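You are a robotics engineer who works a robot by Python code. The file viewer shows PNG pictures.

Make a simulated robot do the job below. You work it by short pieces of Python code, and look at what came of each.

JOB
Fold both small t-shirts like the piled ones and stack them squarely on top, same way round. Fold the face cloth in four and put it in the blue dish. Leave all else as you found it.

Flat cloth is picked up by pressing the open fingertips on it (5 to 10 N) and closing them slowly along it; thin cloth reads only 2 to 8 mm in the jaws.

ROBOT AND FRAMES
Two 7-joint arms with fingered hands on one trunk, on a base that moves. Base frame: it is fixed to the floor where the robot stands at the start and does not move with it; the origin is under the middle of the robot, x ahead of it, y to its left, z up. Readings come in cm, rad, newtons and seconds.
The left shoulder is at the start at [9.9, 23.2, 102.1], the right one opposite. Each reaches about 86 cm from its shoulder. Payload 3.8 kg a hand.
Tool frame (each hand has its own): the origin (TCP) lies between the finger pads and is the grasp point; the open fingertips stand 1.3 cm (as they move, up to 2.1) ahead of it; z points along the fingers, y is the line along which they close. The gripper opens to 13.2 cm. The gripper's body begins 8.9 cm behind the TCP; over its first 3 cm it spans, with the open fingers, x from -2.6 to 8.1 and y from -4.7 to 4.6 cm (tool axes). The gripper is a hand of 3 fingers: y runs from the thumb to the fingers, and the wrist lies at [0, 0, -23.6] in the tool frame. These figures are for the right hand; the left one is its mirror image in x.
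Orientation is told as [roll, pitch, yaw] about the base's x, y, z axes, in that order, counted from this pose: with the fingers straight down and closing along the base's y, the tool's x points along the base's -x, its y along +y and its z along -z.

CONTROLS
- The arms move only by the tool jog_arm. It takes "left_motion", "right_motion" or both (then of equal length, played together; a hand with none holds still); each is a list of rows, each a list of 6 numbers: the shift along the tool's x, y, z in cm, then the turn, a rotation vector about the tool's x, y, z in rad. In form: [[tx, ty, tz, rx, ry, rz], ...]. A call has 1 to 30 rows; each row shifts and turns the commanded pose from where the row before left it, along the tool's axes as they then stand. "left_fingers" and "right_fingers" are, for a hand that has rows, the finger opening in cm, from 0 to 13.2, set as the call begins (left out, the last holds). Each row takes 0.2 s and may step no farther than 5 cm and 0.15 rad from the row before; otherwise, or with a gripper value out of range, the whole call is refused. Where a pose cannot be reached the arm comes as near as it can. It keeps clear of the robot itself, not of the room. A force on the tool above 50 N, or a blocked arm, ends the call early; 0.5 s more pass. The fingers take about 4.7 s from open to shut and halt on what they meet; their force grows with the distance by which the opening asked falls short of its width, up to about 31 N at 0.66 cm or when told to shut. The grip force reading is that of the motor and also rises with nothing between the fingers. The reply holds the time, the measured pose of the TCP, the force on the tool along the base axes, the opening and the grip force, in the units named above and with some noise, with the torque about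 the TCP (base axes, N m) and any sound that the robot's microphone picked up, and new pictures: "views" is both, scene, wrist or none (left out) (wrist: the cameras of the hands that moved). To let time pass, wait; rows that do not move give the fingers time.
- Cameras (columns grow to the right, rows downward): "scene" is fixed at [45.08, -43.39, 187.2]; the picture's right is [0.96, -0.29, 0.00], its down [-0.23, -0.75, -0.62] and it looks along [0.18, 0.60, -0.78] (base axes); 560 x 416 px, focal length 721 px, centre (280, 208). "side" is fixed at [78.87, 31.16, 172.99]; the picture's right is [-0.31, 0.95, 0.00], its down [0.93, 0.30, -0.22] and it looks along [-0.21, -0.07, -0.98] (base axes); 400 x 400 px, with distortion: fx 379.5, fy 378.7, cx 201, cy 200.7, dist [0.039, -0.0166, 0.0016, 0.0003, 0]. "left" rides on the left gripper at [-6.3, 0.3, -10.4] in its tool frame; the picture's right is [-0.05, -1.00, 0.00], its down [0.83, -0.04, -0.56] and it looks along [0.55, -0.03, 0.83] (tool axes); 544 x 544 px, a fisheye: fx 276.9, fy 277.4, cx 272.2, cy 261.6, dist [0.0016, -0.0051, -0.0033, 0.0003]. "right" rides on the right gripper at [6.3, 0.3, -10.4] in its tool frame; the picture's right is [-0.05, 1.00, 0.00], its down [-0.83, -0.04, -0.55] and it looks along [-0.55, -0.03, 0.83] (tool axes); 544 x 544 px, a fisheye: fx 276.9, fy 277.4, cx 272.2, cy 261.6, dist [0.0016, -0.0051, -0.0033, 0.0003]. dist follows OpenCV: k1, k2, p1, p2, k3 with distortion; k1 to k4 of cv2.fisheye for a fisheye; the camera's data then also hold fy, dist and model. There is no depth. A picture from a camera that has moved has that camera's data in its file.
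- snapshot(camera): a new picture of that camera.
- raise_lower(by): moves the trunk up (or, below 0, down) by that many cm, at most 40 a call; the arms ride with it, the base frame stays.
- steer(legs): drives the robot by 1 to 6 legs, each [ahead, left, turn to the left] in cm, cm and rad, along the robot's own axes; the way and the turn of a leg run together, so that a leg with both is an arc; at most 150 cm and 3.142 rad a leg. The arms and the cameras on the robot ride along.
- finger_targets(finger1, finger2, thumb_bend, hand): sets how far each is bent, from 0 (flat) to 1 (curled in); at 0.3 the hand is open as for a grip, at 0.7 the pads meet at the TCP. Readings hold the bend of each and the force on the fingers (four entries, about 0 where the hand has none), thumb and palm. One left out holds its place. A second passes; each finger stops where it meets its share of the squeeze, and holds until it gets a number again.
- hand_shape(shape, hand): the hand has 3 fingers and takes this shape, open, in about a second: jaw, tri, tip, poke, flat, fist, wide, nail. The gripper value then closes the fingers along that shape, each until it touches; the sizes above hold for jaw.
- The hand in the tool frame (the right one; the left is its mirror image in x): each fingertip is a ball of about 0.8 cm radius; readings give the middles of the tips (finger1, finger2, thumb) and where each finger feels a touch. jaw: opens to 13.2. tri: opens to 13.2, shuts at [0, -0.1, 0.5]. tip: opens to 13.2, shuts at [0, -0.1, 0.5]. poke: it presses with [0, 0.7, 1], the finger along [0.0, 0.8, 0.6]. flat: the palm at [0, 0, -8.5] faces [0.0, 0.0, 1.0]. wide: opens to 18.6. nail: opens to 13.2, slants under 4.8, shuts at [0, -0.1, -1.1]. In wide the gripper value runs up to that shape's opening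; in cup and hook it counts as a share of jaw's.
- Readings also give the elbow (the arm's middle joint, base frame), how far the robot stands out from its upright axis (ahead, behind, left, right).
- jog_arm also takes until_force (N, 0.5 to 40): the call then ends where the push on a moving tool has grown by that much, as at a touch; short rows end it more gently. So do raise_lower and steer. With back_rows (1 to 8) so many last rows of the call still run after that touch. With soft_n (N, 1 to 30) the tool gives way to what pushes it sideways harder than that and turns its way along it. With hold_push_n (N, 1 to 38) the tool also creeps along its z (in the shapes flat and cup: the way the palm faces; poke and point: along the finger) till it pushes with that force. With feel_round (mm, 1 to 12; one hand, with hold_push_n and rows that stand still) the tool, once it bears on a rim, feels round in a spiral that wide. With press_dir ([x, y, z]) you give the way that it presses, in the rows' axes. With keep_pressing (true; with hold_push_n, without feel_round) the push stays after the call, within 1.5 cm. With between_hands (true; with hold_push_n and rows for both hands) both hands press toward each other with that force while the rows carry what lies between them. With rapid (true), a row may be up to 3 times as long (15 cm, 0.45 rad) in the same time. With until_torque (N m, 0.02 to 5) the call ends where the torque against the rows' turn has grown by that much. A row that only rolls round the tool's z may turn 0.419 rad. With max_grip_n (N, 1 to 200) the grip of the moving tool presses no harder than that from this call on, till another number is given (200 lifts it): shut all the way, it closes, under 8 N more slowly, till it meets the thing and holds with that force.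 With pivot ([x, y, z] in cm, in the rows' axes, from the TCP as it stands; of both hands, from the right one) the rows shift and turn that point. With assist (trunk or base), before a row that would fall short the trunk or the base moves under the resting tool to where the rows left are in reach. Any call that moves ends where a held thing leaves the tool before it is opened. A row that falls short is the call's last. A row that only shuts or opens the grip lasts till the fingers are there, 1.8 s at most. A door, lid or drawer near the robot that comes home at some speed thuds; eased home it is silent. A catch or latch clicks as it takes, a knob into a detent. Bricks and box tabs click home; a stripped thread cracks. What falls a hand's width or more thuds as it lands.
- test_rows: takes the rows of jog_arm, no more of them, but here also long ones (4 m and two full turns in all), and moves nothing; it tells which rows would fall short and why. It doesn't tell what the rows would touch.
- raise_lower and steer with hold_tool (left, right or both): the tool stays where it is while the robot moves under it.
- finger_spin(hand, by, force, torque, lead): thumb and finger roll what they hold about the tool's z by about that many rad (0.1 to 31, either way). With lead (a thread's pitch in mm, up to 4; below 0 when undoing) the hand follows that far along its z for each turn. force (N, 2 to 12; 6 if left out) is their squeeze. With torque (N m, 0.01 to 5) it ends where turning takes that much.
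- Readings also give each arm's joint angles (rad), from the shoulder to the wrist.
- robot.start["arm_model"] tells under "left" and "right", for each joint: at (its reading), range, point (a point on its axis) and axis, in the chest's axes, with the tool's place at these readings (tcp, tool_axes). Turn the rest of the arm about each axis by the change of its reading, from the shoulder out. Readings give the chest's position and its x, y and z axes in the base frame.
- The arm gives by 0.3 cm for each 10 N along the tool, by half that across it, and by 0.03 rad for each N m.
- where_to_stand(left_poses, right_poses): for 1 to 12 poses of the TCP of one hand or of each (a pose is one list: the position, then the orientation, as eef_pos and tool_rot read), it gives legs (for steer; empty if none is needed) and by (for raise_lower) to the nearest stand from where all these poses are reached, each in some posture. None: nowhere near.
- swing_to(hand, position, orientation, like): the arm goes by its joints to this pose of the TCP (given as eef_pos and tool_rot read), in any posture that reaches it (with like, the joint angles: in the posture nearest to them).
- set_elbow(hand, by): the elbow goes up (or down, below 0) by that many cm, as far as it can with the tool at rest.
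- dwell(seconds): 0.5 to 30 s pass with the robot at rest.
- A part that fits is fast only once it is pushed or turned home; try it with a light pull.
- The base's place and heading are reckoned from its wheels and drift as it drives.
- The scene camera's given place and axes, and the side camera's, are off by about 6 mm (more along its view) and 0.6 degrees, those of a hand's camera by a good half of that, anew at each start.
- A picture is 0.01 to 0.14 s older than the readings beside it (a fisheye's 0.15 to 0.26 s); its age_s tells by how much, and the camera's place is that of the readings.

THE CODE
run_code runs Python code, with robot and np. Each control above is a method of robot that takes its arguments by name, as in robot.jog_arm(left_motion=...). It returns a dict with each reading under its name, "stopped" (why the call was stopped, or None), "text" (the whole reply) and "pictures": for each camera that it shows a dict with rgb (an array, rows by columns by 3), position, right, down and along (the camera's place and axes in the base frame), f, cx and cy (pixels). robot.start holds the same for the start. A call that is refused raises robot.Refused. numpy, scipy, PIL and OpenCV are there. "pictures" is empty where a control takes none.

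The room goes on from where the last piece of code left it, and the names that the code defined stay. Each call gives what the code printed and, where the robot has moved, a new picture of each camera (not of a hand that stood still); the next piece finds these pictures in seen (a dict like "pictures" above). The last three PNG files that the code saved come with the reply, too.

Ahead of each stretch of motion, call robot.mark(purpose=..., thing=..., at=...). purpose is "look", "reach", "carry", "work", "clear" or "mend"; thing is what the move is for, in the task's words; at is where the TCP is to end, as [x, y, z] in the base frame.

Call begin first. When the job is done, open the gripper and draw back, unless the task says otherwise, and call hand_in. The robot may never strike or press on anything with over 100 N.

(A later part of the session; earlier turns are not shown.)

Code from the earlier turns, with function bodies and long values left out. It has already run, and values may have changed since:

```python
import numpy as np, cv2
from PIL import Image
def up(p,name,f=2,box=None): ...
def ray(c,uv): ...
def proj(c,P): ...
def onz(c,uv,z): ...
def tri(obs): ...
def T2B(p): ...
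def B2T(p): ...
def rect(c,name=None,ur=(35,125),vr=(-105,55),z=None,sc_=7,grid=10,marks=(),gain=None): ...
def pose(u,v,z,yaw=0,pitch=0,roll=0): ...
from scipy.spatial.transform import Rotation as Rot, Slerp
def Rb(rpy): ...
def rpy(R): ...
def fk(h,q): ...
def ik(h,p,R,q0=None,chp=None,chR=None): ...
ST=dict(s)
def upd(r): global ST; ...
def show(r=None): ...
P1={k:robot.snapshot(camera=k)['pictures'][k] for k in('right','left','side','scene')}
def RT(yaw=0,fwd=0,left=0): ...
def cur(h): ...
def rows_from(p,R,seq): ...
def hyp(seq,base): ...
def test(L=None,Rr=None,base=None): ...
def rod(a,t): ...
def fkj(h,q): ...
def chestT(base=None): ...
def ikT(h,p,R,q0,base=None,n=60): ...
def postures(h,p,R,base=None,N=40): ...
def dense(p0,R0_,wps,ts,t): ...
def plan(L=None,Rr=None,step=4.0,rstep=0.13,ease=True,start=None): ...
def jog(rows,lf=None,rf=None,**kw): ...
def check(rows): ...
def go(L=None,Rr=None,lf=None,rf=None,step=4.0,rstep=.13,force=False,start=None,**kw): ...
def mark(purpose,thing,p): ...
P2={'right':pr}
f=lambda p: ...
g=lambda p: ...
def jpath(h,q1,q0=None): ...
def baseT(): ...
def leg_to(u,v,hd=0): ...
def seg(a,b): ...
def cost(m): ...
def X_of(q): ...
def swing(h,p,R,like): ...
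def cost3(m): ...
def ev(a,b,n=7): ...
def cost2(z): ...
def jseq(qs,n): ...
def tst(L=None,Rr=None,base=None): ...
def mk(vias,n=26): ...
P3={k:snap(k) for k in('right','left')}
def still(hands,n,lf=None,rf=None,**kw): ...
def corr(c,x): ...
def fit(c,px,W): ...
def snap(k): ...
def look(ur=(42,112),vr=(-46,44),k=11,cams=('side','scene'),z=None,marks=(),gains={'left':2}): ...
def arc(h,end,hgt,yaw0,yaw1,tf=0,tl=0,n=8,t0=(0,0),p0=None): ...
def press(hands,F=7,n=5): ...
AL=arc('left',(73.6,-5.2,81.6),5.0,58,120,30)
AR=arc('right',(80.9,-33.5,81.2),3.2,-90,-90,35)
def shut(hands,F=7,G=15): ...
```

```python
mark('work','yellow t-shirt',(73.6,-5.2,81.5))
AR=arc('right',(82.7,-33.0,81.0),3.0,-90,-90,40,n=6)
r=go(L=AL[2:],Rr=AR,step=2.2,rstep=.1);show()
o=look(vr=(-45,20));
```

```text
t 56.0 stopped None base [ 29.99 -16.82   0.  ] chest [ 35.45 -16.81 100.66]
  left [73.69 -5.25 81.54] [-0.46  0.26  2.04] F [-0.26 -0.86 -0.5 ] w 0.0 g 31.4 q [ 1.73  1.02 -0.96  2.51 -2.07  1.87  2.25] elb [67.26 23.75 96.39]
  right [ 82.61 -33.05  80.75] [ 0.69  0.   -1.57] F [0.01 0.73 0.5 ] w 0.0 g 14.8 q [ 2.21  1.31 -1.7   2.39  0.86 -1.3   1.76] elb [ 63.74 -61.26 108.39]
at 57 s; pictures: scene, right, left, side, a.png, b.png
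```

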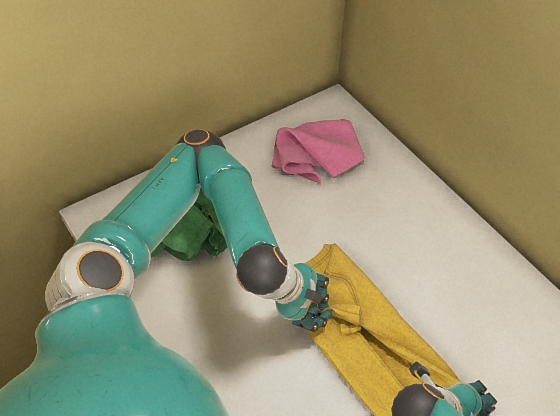

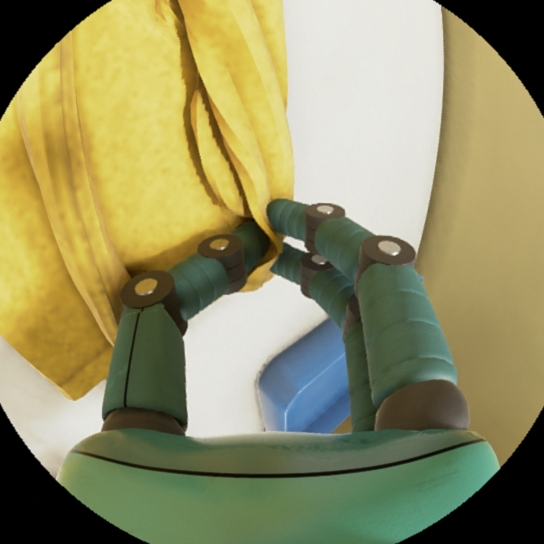

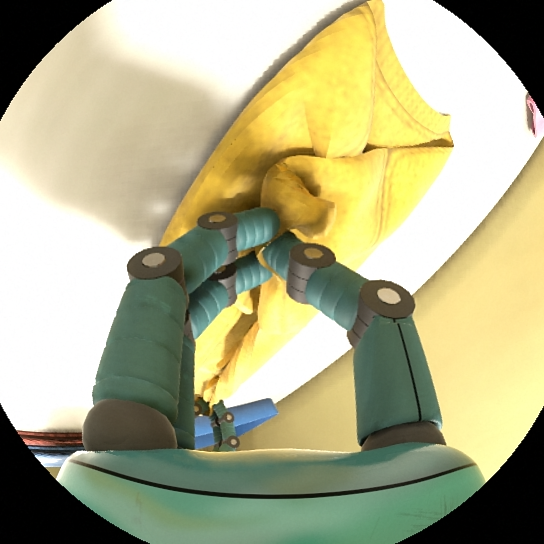

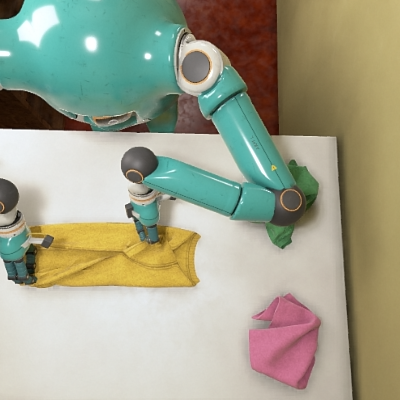

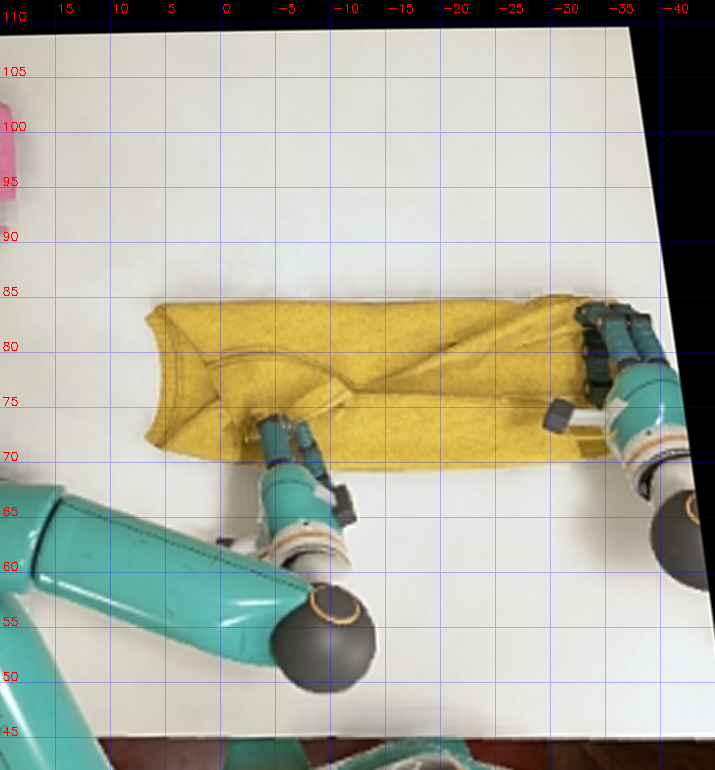

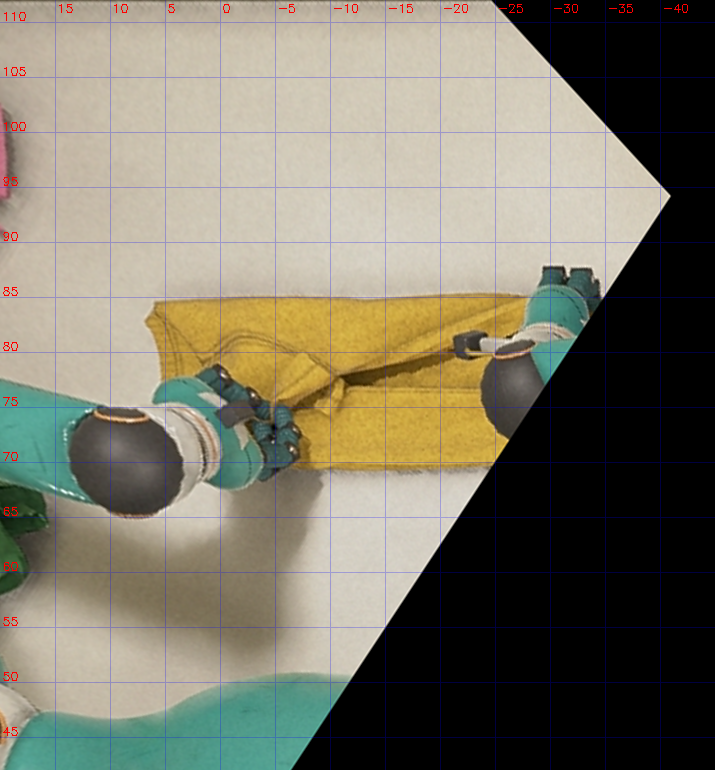

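```python
ims=[]
for z in(81,82.2):
    ims.append(np.hstack([rect(p,None,ur=(47,77),vr=(-70,-43),sc_=14,z=z,grid=5) for p in(P1['right'],P2['right'],P3['right'])]))
Image.fromarray(np.vstack(ims)).save('a.png')
```

```text
at 57 s; pictures: a.png
```

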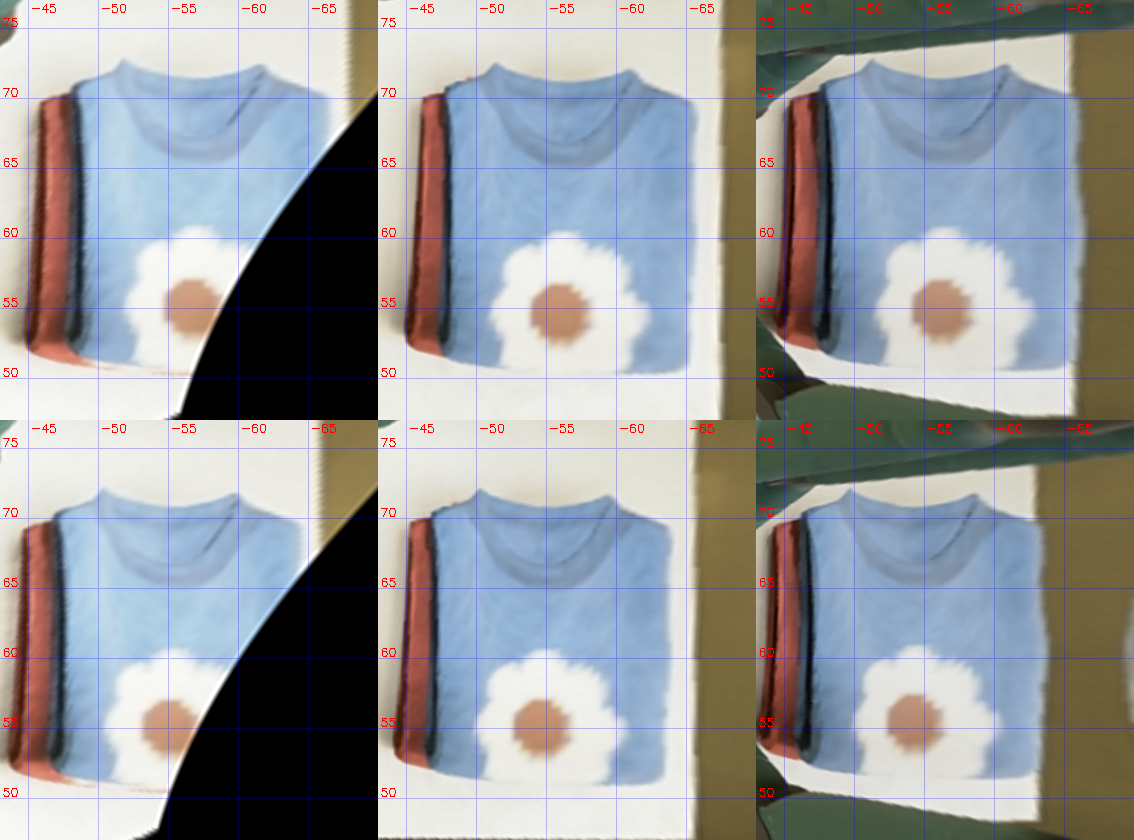

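```python
mark('mend','yellow t-shirt',(76.6,-5.2,81.6))
L=[((78,-5.2,86.5),RT(108,15)),((85,-5.2,88.6),RT(90,0)),((91,-5.2,85.5),RT(78,0)),((87,-5.2,86),RT(88,5)),((81,-5.2,85),RT(105,18)),((76.6,-5.2,81.6),RT(118,28))]
Rr=[((83.5,-33,81.7),RT(-90,35)),((85.5,-33,82),RT(-90,28)),((87.6,-33,81.5),RT(-90,22)),((86.5,-33,81.8),RT(-90,26)),((85,-33,81.7),RT(-90,33)),((83.8,-33,81),RT(-90,40))]
r=go(L=L,Rr=Rr,step=2.2,rstep=.1);show()
o=look(vr=(-45,20));
```

```text
t 62.2 stopped None base [ 29.94 -16.8    0.  ] chest [ 35.4  -16.79 100.77]
  left [76.58 -5.25 81.64] [-0.44  0.22  2.01] F [ 0.18 -0.79 -0.4 ] w 0.0 g 31.1 q [ 1.93  1.12 -1.2   2.4  -2.    1.64  2.19] elb [ 67.04  24.66 102.28]
  right [ 83.73 -32.97  80.92] [ 0.7   0.   -1.56] F [0.21 0.35 0.  ] w 0.0 g 15.3 q [ 2.21  1.3  -1.71  2.35  0.86 -1.28  1.74] elb [ 63.85 -60.95 108.59]
at 63 s; pictures: scene, right, left, side, a.png, b.png
```

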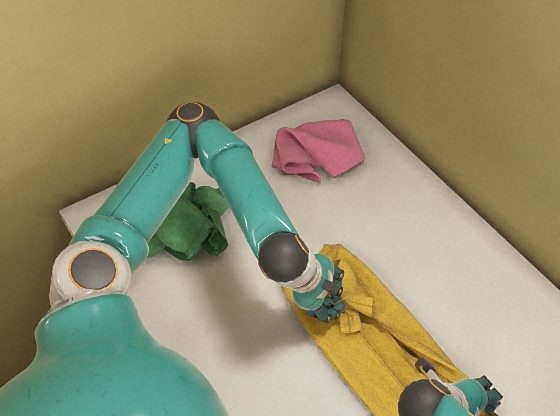

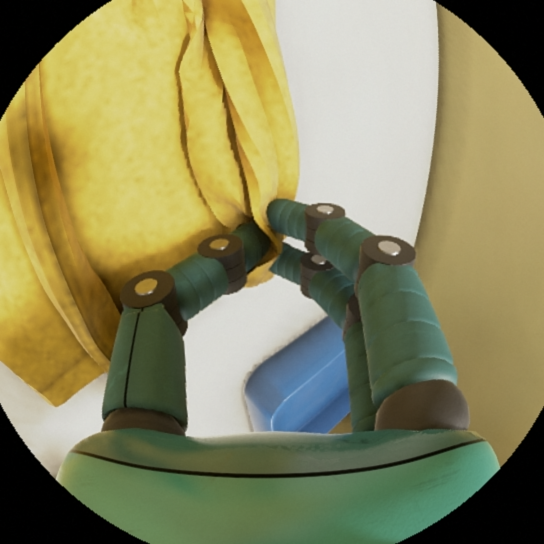

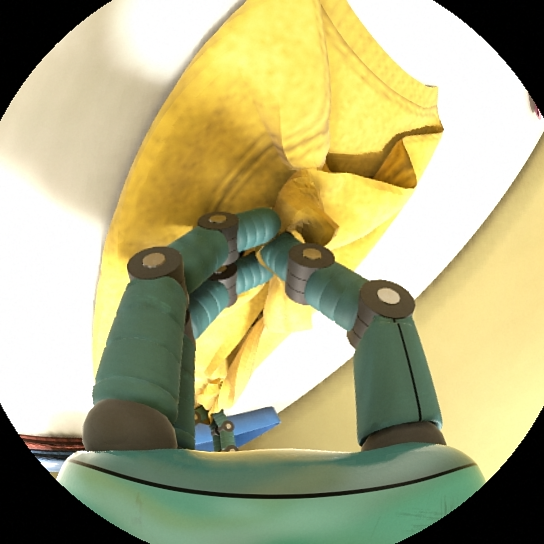

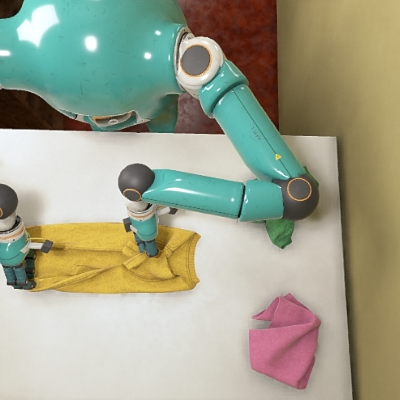

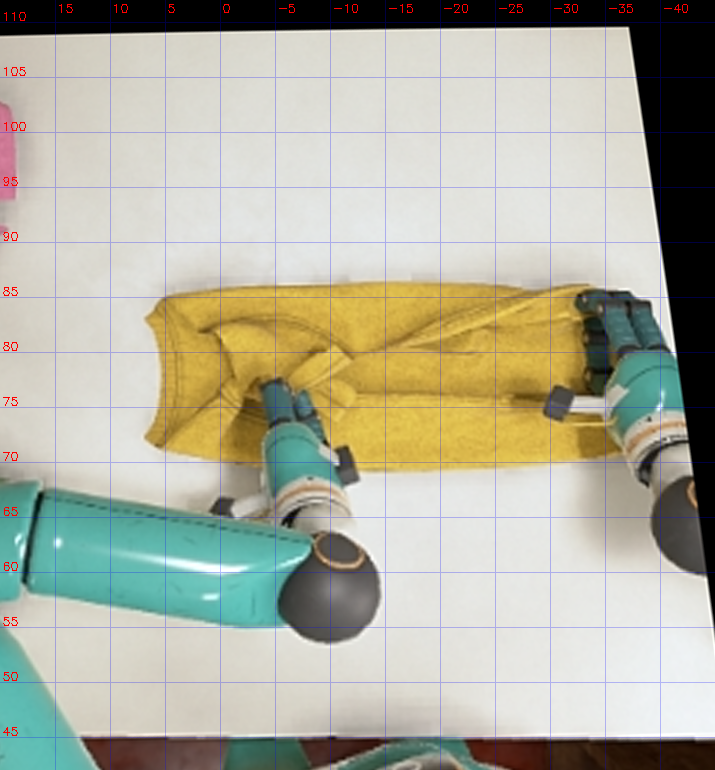

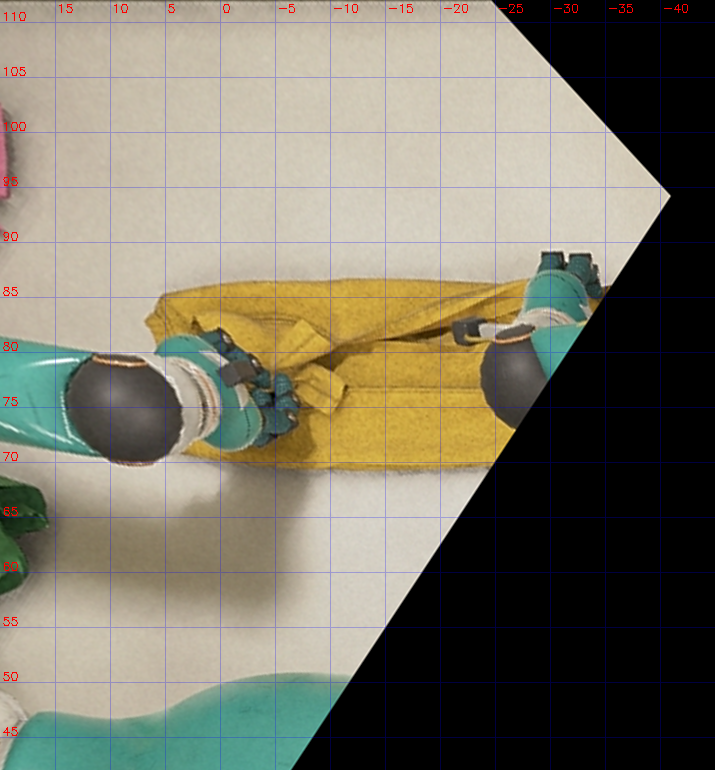

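```python
mark('clear','yellow t-shirt',(77,-8,89))
r=still(['left','right'],1,lf=3.2,rf=3.2)
r=go(L=[((75.8,-5.2,84),RT(116,22)),((78,-7,89),RT(95,8))],Rr=[((82.3,-33,83.5),RT(-90,34)),((78,-34,88),RT(-75,15))],step=3);show()
o=look(vr=(-45,20));
for base in(None,(30,-22,0),(30,-16.8,-.25),(28,-10,-.4),(30,-8,-.25)):
  for tl in(0,8):
    L=[((85,-18,89),RT(45,-tl)),((83.5,-34,86),RT(0,-tl)),((83.5,-34,80),RT(0,-tl)),((83.5,-16,93),RT(0,-tl)),((83.5,2,82),RT(0,-tl,-20)),((83.5,2,80),RT(0,-tl))]
    Rr=[((72,-35,88),RT(-35,tl)),((72.3,-34,86),RT(0,tl)),((72.3,-34,80),RT(0,tl)),((72.3,-16,93),RT(0,tl)),((72.3,2,82),RT(0,tl,-20)),((72.3,2,80),RT(0,tl))]
    print(base,tl,tst(L,Rr,base))
```

```text
t 65.8 stopped None base [ 29.97 -16.78   0.  ] chest [ 35.43 -16.77 100.63]
  left [77.95 -6.94 89.  ] [-0.14  0.01  1.66] F [-0.41  0.02 -0.2 ] w 3.25 g 0.1 q [ 2.12  1.06 -1.11  1.99 -1.47  1.72  1.52] elb [ 68.26  21.77 106.68]
  right [ 77.98 -33.99  87.81] [ 0.26 -0.07 -1.32] F [ 0.05  0.51 -0.3 ] w 3.26 g 0.0 q [ 2.45  1.38 -1.61  2.2   1.67 -1.37  1.07] elb [ 61.   -61.78 113.49]
None 0 ['every row is in reach']
None 8 ['every row is in reach']
(30, -22, 0) 0 ['right hand would fall short: row 5 (row 5: joint 2 at its end (1 is at the shoulder); short by 1.8 cm and 0.035 rad; the last pose is in reach with the trunk moved by 5.0 cm; with assist the']
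(30, -22, 0) 8 ['right hand would fall short: row 5 (row 5: joint 2 at its end (1 is at the shoulder); short by 0.4 cm and 0.0 rad; the last pose is in reach with the trunk moved by 5.0 cm; with assist the r']
(30, -16.8, -0.25) 0 ['right hand would fall short: row 5, 6 (row 5: joint 2 at its end (1 is at the shoulder); short by 2.9 cm and 0.052 rad; the last pose is in reach with the trunk moved by 5.0 cm; with assist ']
(30, -16.8, -0.25) 8 ['right hand would fall short: row 5 (row 5: joint 2 at its end (1 is at the shoulder); short by 1.4 cm and 0.017 rad; the last pose is in reach with the trunk moved by 5.0 cm; with assist the']
(28, -10, -0.4) 0 ['right hand would fall short: row 5 (row 5: joint 2 at its end (1 is at the shoulder); short by 2.0 cm and 0.035 rad; the last pose is in reach with the trunk moved by 5.0 cm; with assist the']
(28, -10, -0.4) 8 ['every row is in reach']
(30, -8, -0.25) 0 ['every row is in reach']
(30, -8, -0.25) 8 ['every row is in reach']
at 66 s; pictures: scene, right, left, side, a.png, b.png
```

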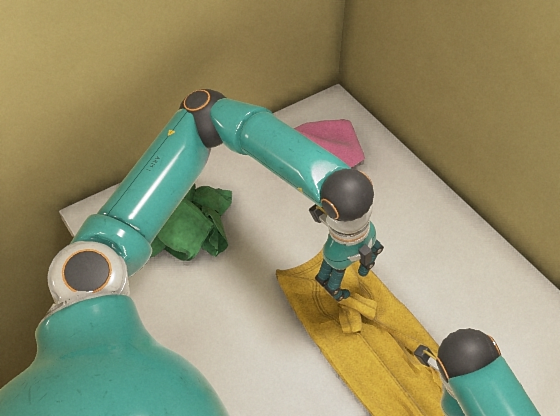

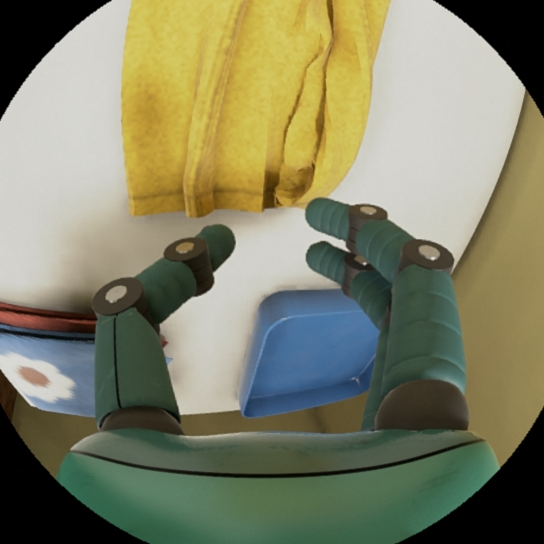

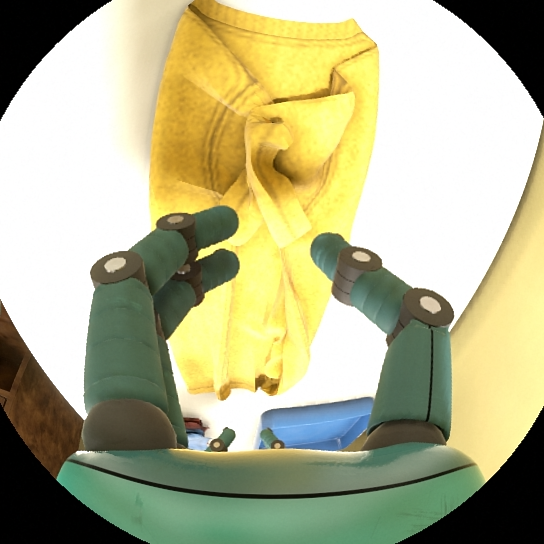

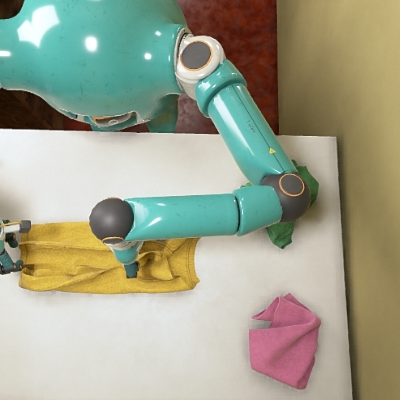

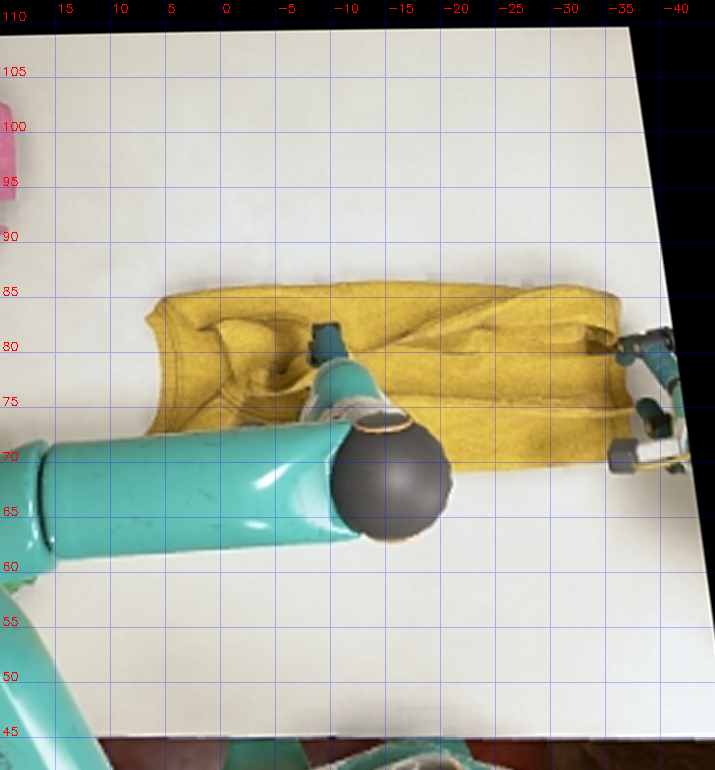

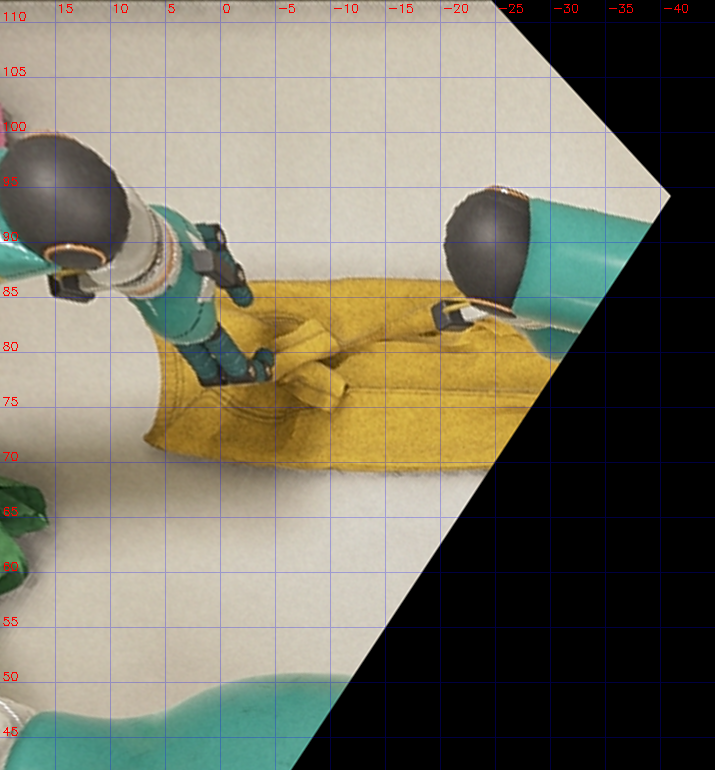

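```python
mark('reach','yellow t-shirt',(72.5,-33.7,79.9))
L=[((84,-18,88.5),RT(45,-2)),((83.3,-33,84.5),RT(0,-3))]
Rr=[((72.5,-34,87),RT(-35,6)),((72.4,-33.7,84.5),RT(0,3))]
r=go(L=L,Rr=Rr,lf=3.6,rf=3.6);show()
o=look(ur=(62,95),vr=(-48,-18),k=20,cams=('left','right','side'),z=79.2);
```

```text
t 69.1 stopped None base [ 29.98 -16.77   0.  ] chest [ 35.44 -16.76 100.64]
  left [ 83.33 -32.95  84.48] [ 0.    0.05 -0.  ] F [-0.2  -0.67  0.  ] w 3.62 g 0.1 q [ 2.29  0.13 -1.2   0.76 -1.54  1.72 -0.44] elb [ 69.16  -7.53 104.42]
  right [ 72.39 -33.71  84.48] [-0.01 -0.05 -0.  ] F [-0.1   0.03 -0.1 ] w 3.62 g 0.0 q [ 2.35  1.37 -1.57  2.25  1.8  -1.41 -0.21] elb [ 61.81 -61.81 111.82]
at 69 s; pictures: scene, right, left, side, a.png, b.png, c.png
```

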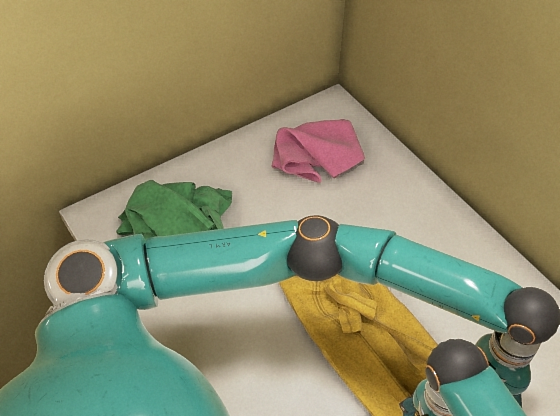

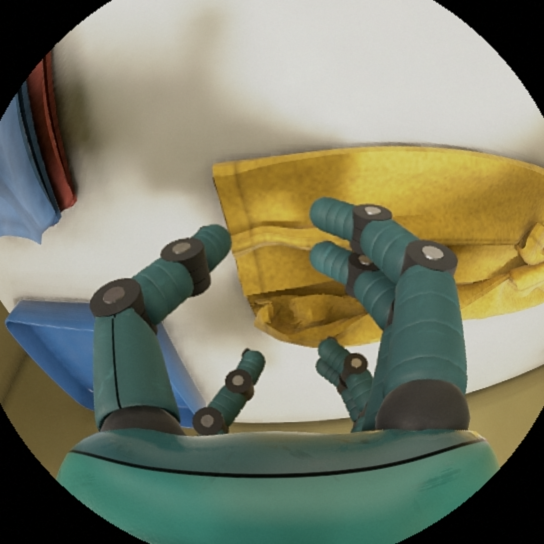

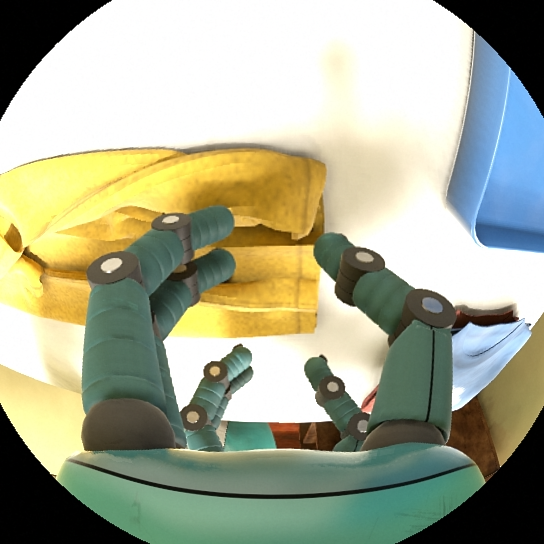

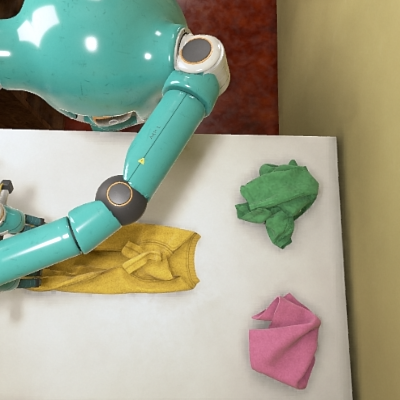

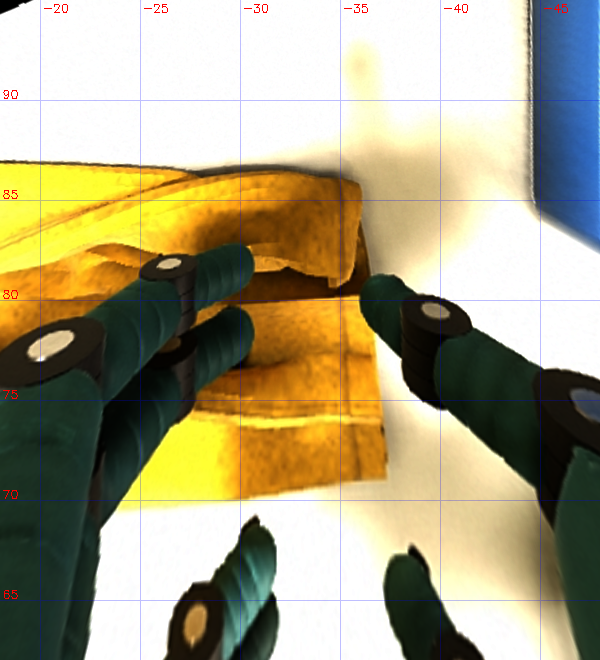

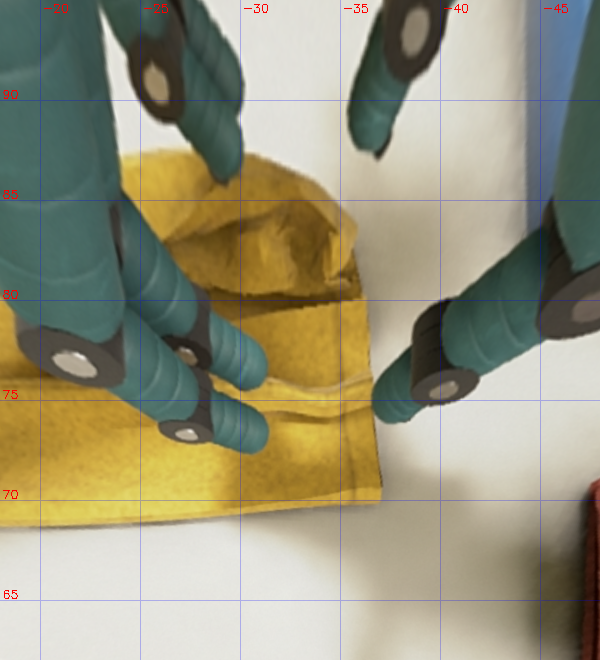

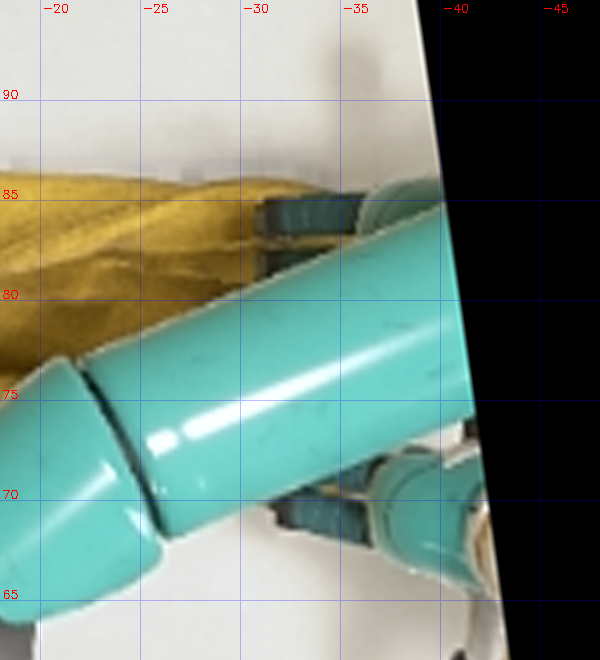

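```python
r=go(L=[((83.0,-32.7,80.7),RT(0,-3))],Rr=[((72.3,-33.6,80.7),RT(0,3))],step=2)
press(['left','right'],8);show();shut(['left','right'],8,18);show()
o=look(vr=(-45,20),cams=('side',));
```

```text
t 71.5 stopped None base [ 29.91 -16.78   0.  ] chest [ 35.37 -16.77 100.67]
  left [ 82.91 -32.7   79.97] [ 0.01  0.05 -0.  ] F [ 1.52 -0.14  8.3 ] w 3.58 g 0.0 q [ 2.21  0.13 -1.24  0.83 -1.57  1.66 -0.41] elb [ 69.6   -6.82 101.92]
  right [ 72.29 -33.53  79.92] [ 0.   -0.05 -0.  ] F [-0.75 -0.4   8.6 ] w 3.66 g 0.0 q [ 2.25  1.34 -1.6   2.27  1.68 -1.33 -0.17] elb [ 62.92 -61.63 109.71]
left tips [[-1.22, 1.46, 0.37], [1.22, 0.77, 0.58], [0.04, -0.66, 0.37]] 0.18 18.1
right tips [[1.19, 0.81, 0.46], [-1.21, 0.53, 0.61], [0.05, -1.29, 0.43]] 0.08 18.1
t 74.4 stopped None base [ 29.91 -16.77   0.  ] chest [ 35.37 -16.76 100.66]
  left [ 82.88 -32.7   79.92] [0.   0.05 0.  ] F [ 0.48 -0.14  7.8 ] w 0.18 g 18.1 q [ 2.2   0.14 -1.24  0.83 -1.57  1.66 -0.41] elb [ 69.74  -6.67 101.8 ]
  right [ 72.27 -33.48  80.01] [ 0.   -0.05 -0.  ] F [-0.22  1.01  6.7 ] w 0.08 g 18.1 q [ 2.25  1.34 -1.6   2.27  1.68 -1.33 -0.17] elb [ 62.88 -61.72 109.69]
at 74 s; pictures: scene, right, left, side, a.png
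```

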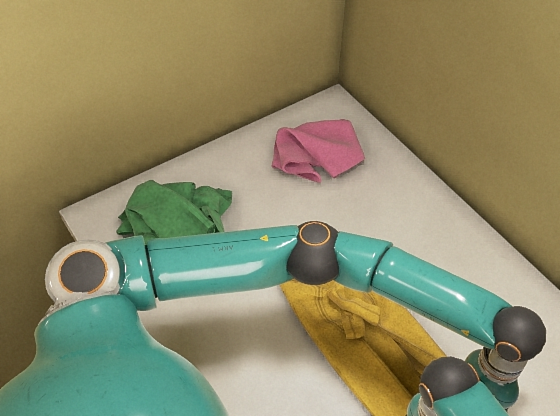

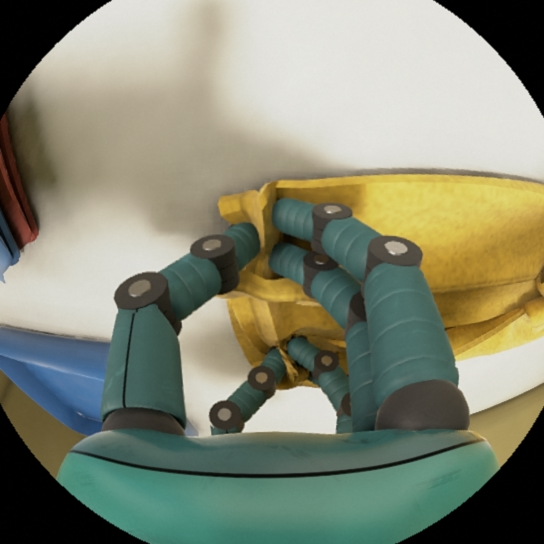

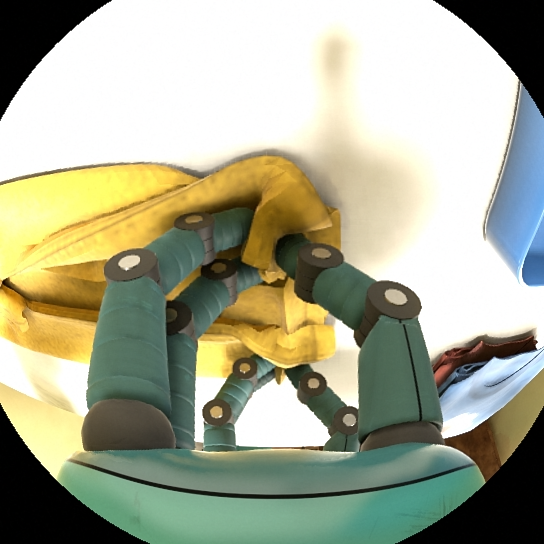

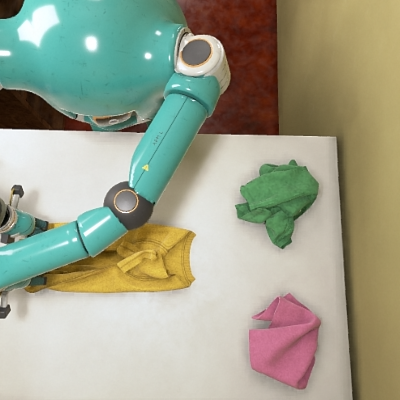

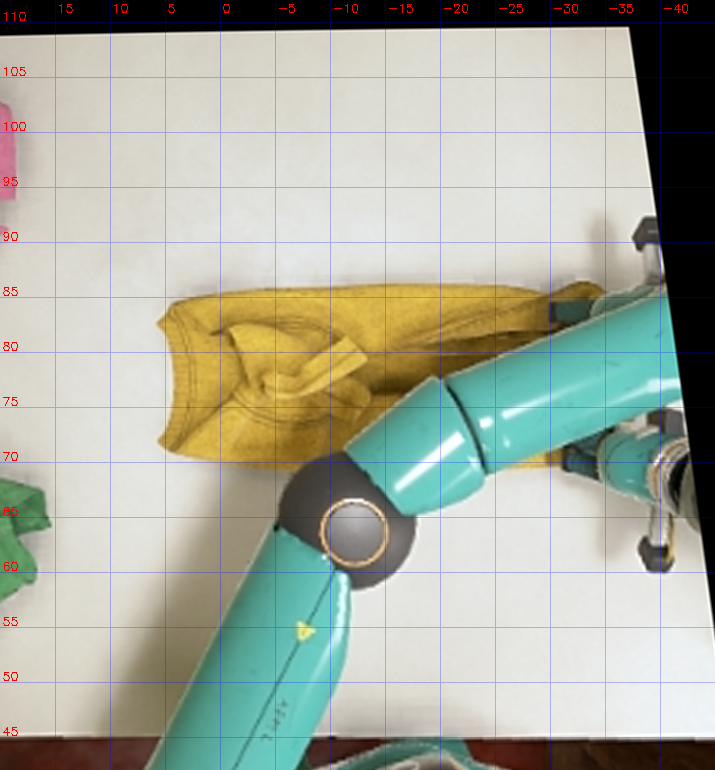

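```python
mark('work','yellow t-shirt',(72.3,1.3,82.3))
def arc2(h,end,hgt,R0_,R1_,n=8,p0=None,t_on=.35):
    p=cur(h)[0] if p0 is None else np.array(p0,float);end=np.array(end,float);w=[];sl=Slerp([0,1],Rot.from_matrix(np.array([R0_,R1_])))
    for i in range(1,n+1):
        t=i/n;s_=(1-np.cos(np.pi*t))/2;q=p+(end-p)*s_;q[2]+=hgt*np.sin(np.pi*t)
        w.append((q,sl(min(1,max(0,(t-t_on)/(1-t_on)))).as_matrix()))
    return w
AL=arc2('left',(82.9,1.6,82.5),12,RT(0,-3),RT(0,-3,-22));AR=arc2('right',(72.2,1.0,82.5),12,RT(0,3),RT(0,3,-22))
print(tst(AL,AR))
r=go(L=AL[:2],Rr=AR[:2],step=2.5);show()
```

```text
['every row is in reach']
t 75.8 stopped None base [ 30.  -16.8   0. ] chest [ 35.46 -16.79 100.65]
  left [ 82.96 -27.69  88.43] [-0.    0.05 -0.  ] F [-0.06 -0.19 -0.3 ] w 0.03 g 18.2 q [ 2.28  0.34 -1.16  1.04 -1.49  1.78 -0.35] elb [ 71.23  -1.38 106.12]
  right [ 72.3  -28.5   88.57] [ 0.   -0.05 -0.  ] F [ 0.29 -0.09 -0.3 ] w 0.05 g 18.4 q [ 2.43  1.21 -1.49  2.15  1.9  -1.48 -0.13] elb [ 64.53 -57.63 113.71]
at 76 s; pictures: scene, right, left, side
```

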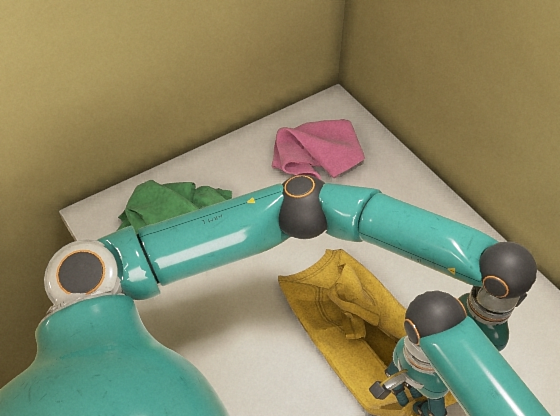

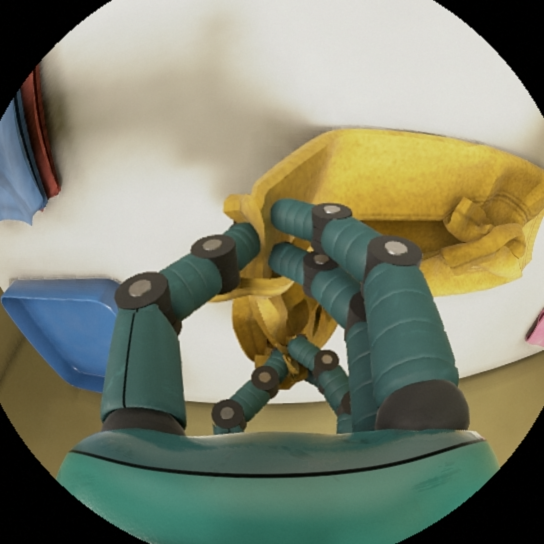

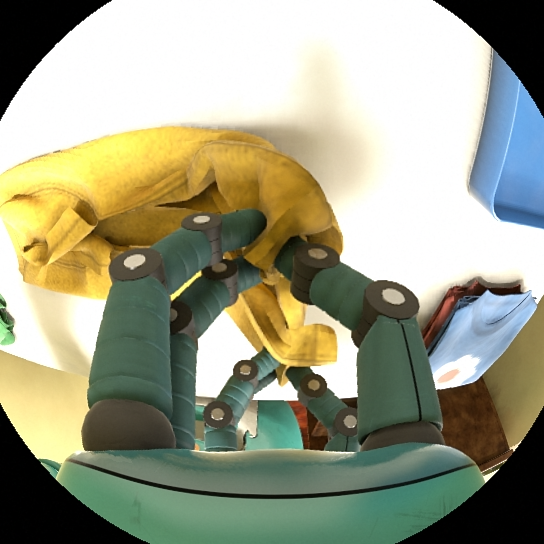

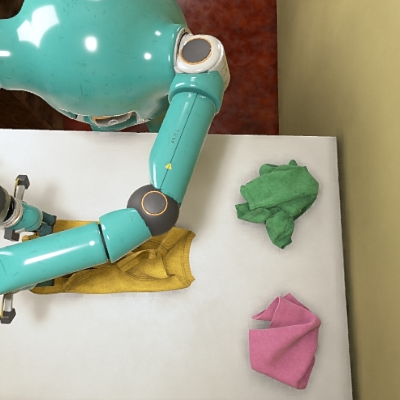

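```python
up(snap('right'),'a.png',3.5,(170,110,450,410));up(snap('left'),'b.png',3.5,(110,110,390,410));up(snap('side'),'c.png',5,(0,190,200,320))
```

```text
at 76 s; pictures: a.png, b.png, c.png
```

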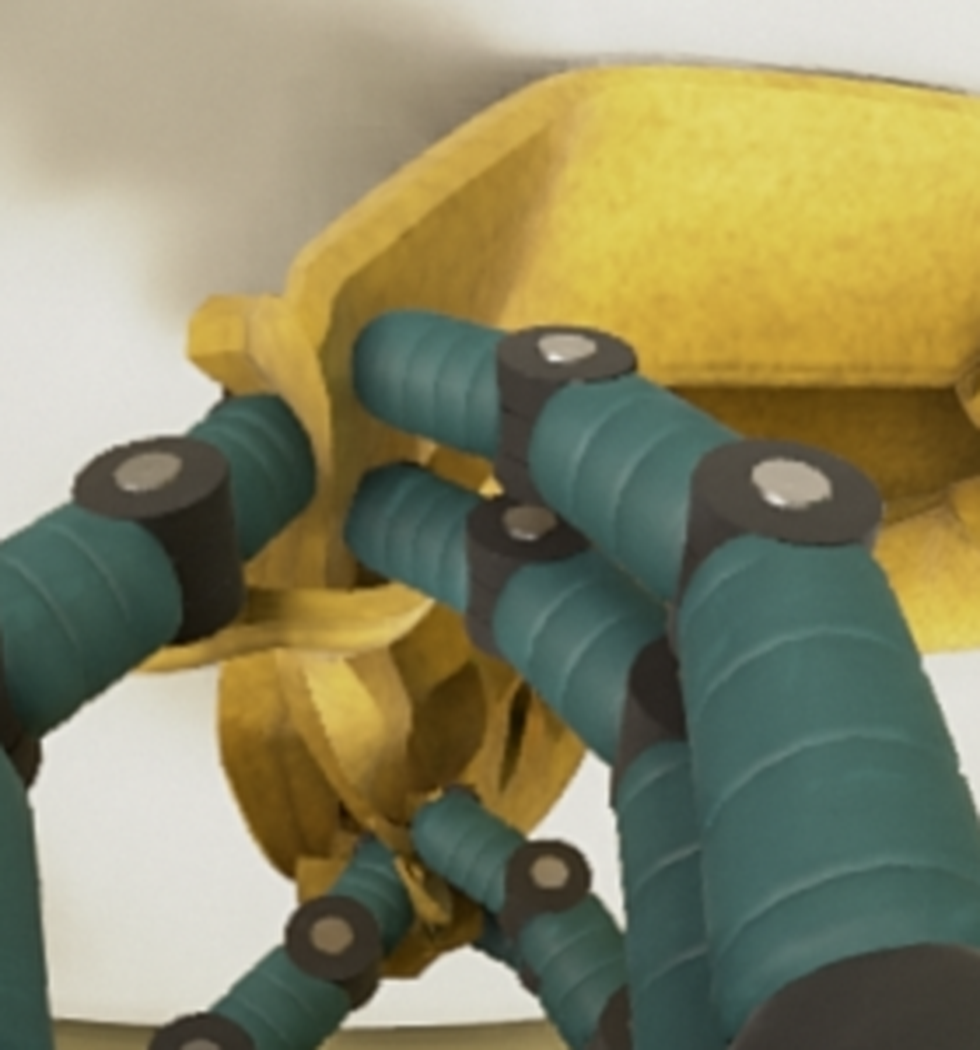

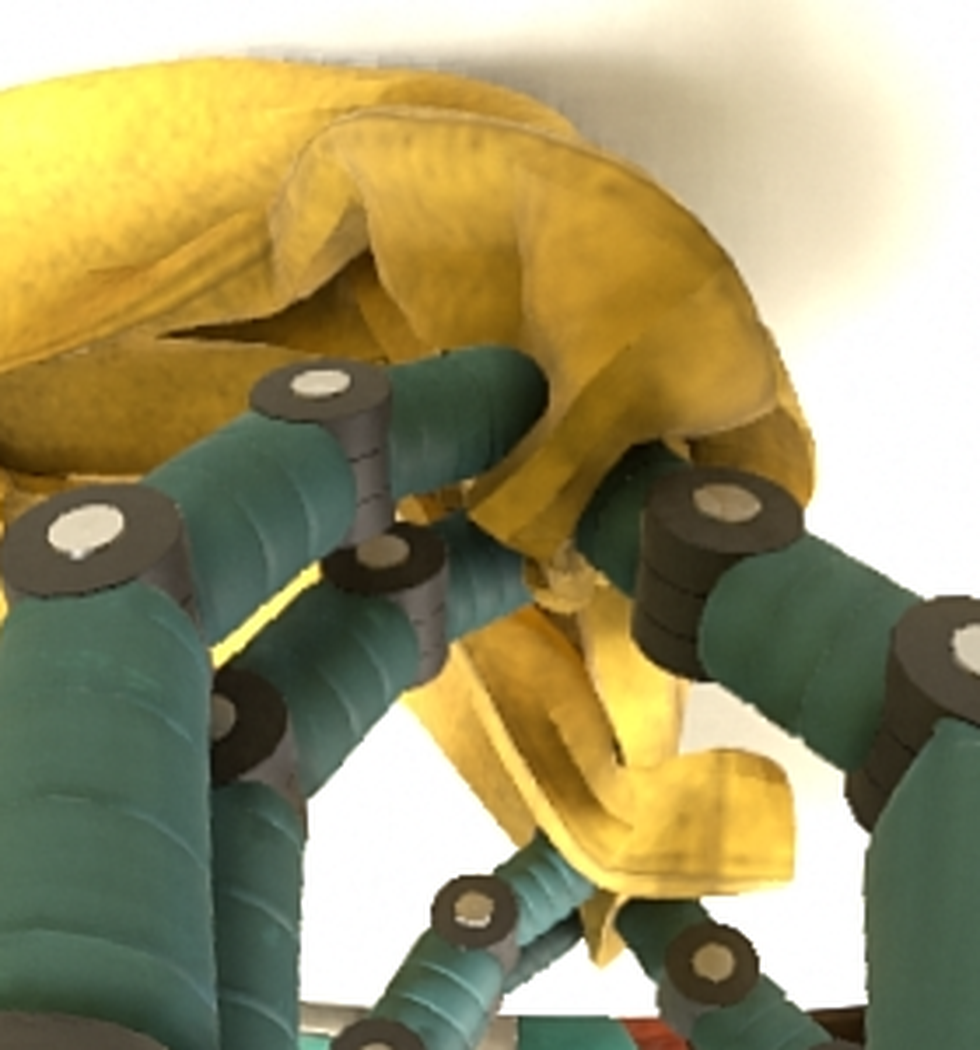

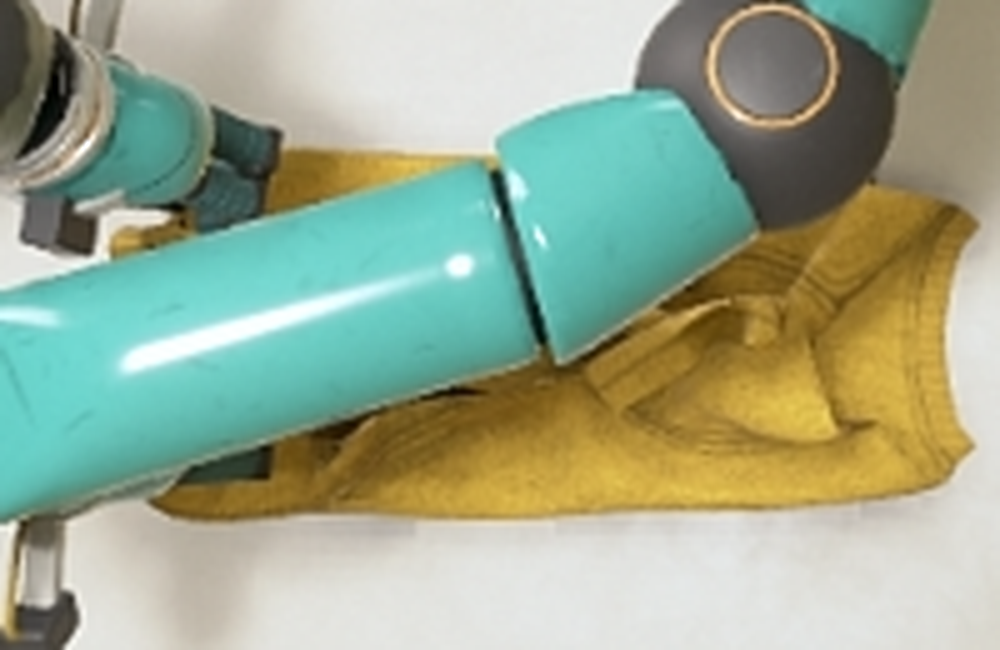

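```python
r=go(L=AL[2:],Rr=AR[2:],step=2.5);show()
o=look(vr=(-45,20),cams=('side','scene'));
```

```text
t 79.2 stopped None base [ 29.99 -16.78   0.  ] chest [ 35.45 -16.77 100.62]
  left [82.82  1.65 82.39] [-0.38  0.05 -0.01] F [-1.1  -0.19 -0.2 ] w 0.03 g 18.3 q [ 1.77  1.33 -1.03  1.75 -1.23  1.4  -0.74] elb [ 62.03  30.54 101.8 ]
  right [72.23  0.98 82.43] [-0.38 -0.05  0.01] F [ 0.27 -0.5   0.  ] w 0.03 g 17.5 q [ 2.52 -0.07 -1.63  0.89  1.92 -1.77 -0.15] elb [ 64.   -19.12 108.19]
at 79 s; pictures: scene, right, left, side, a.png, b.png
```

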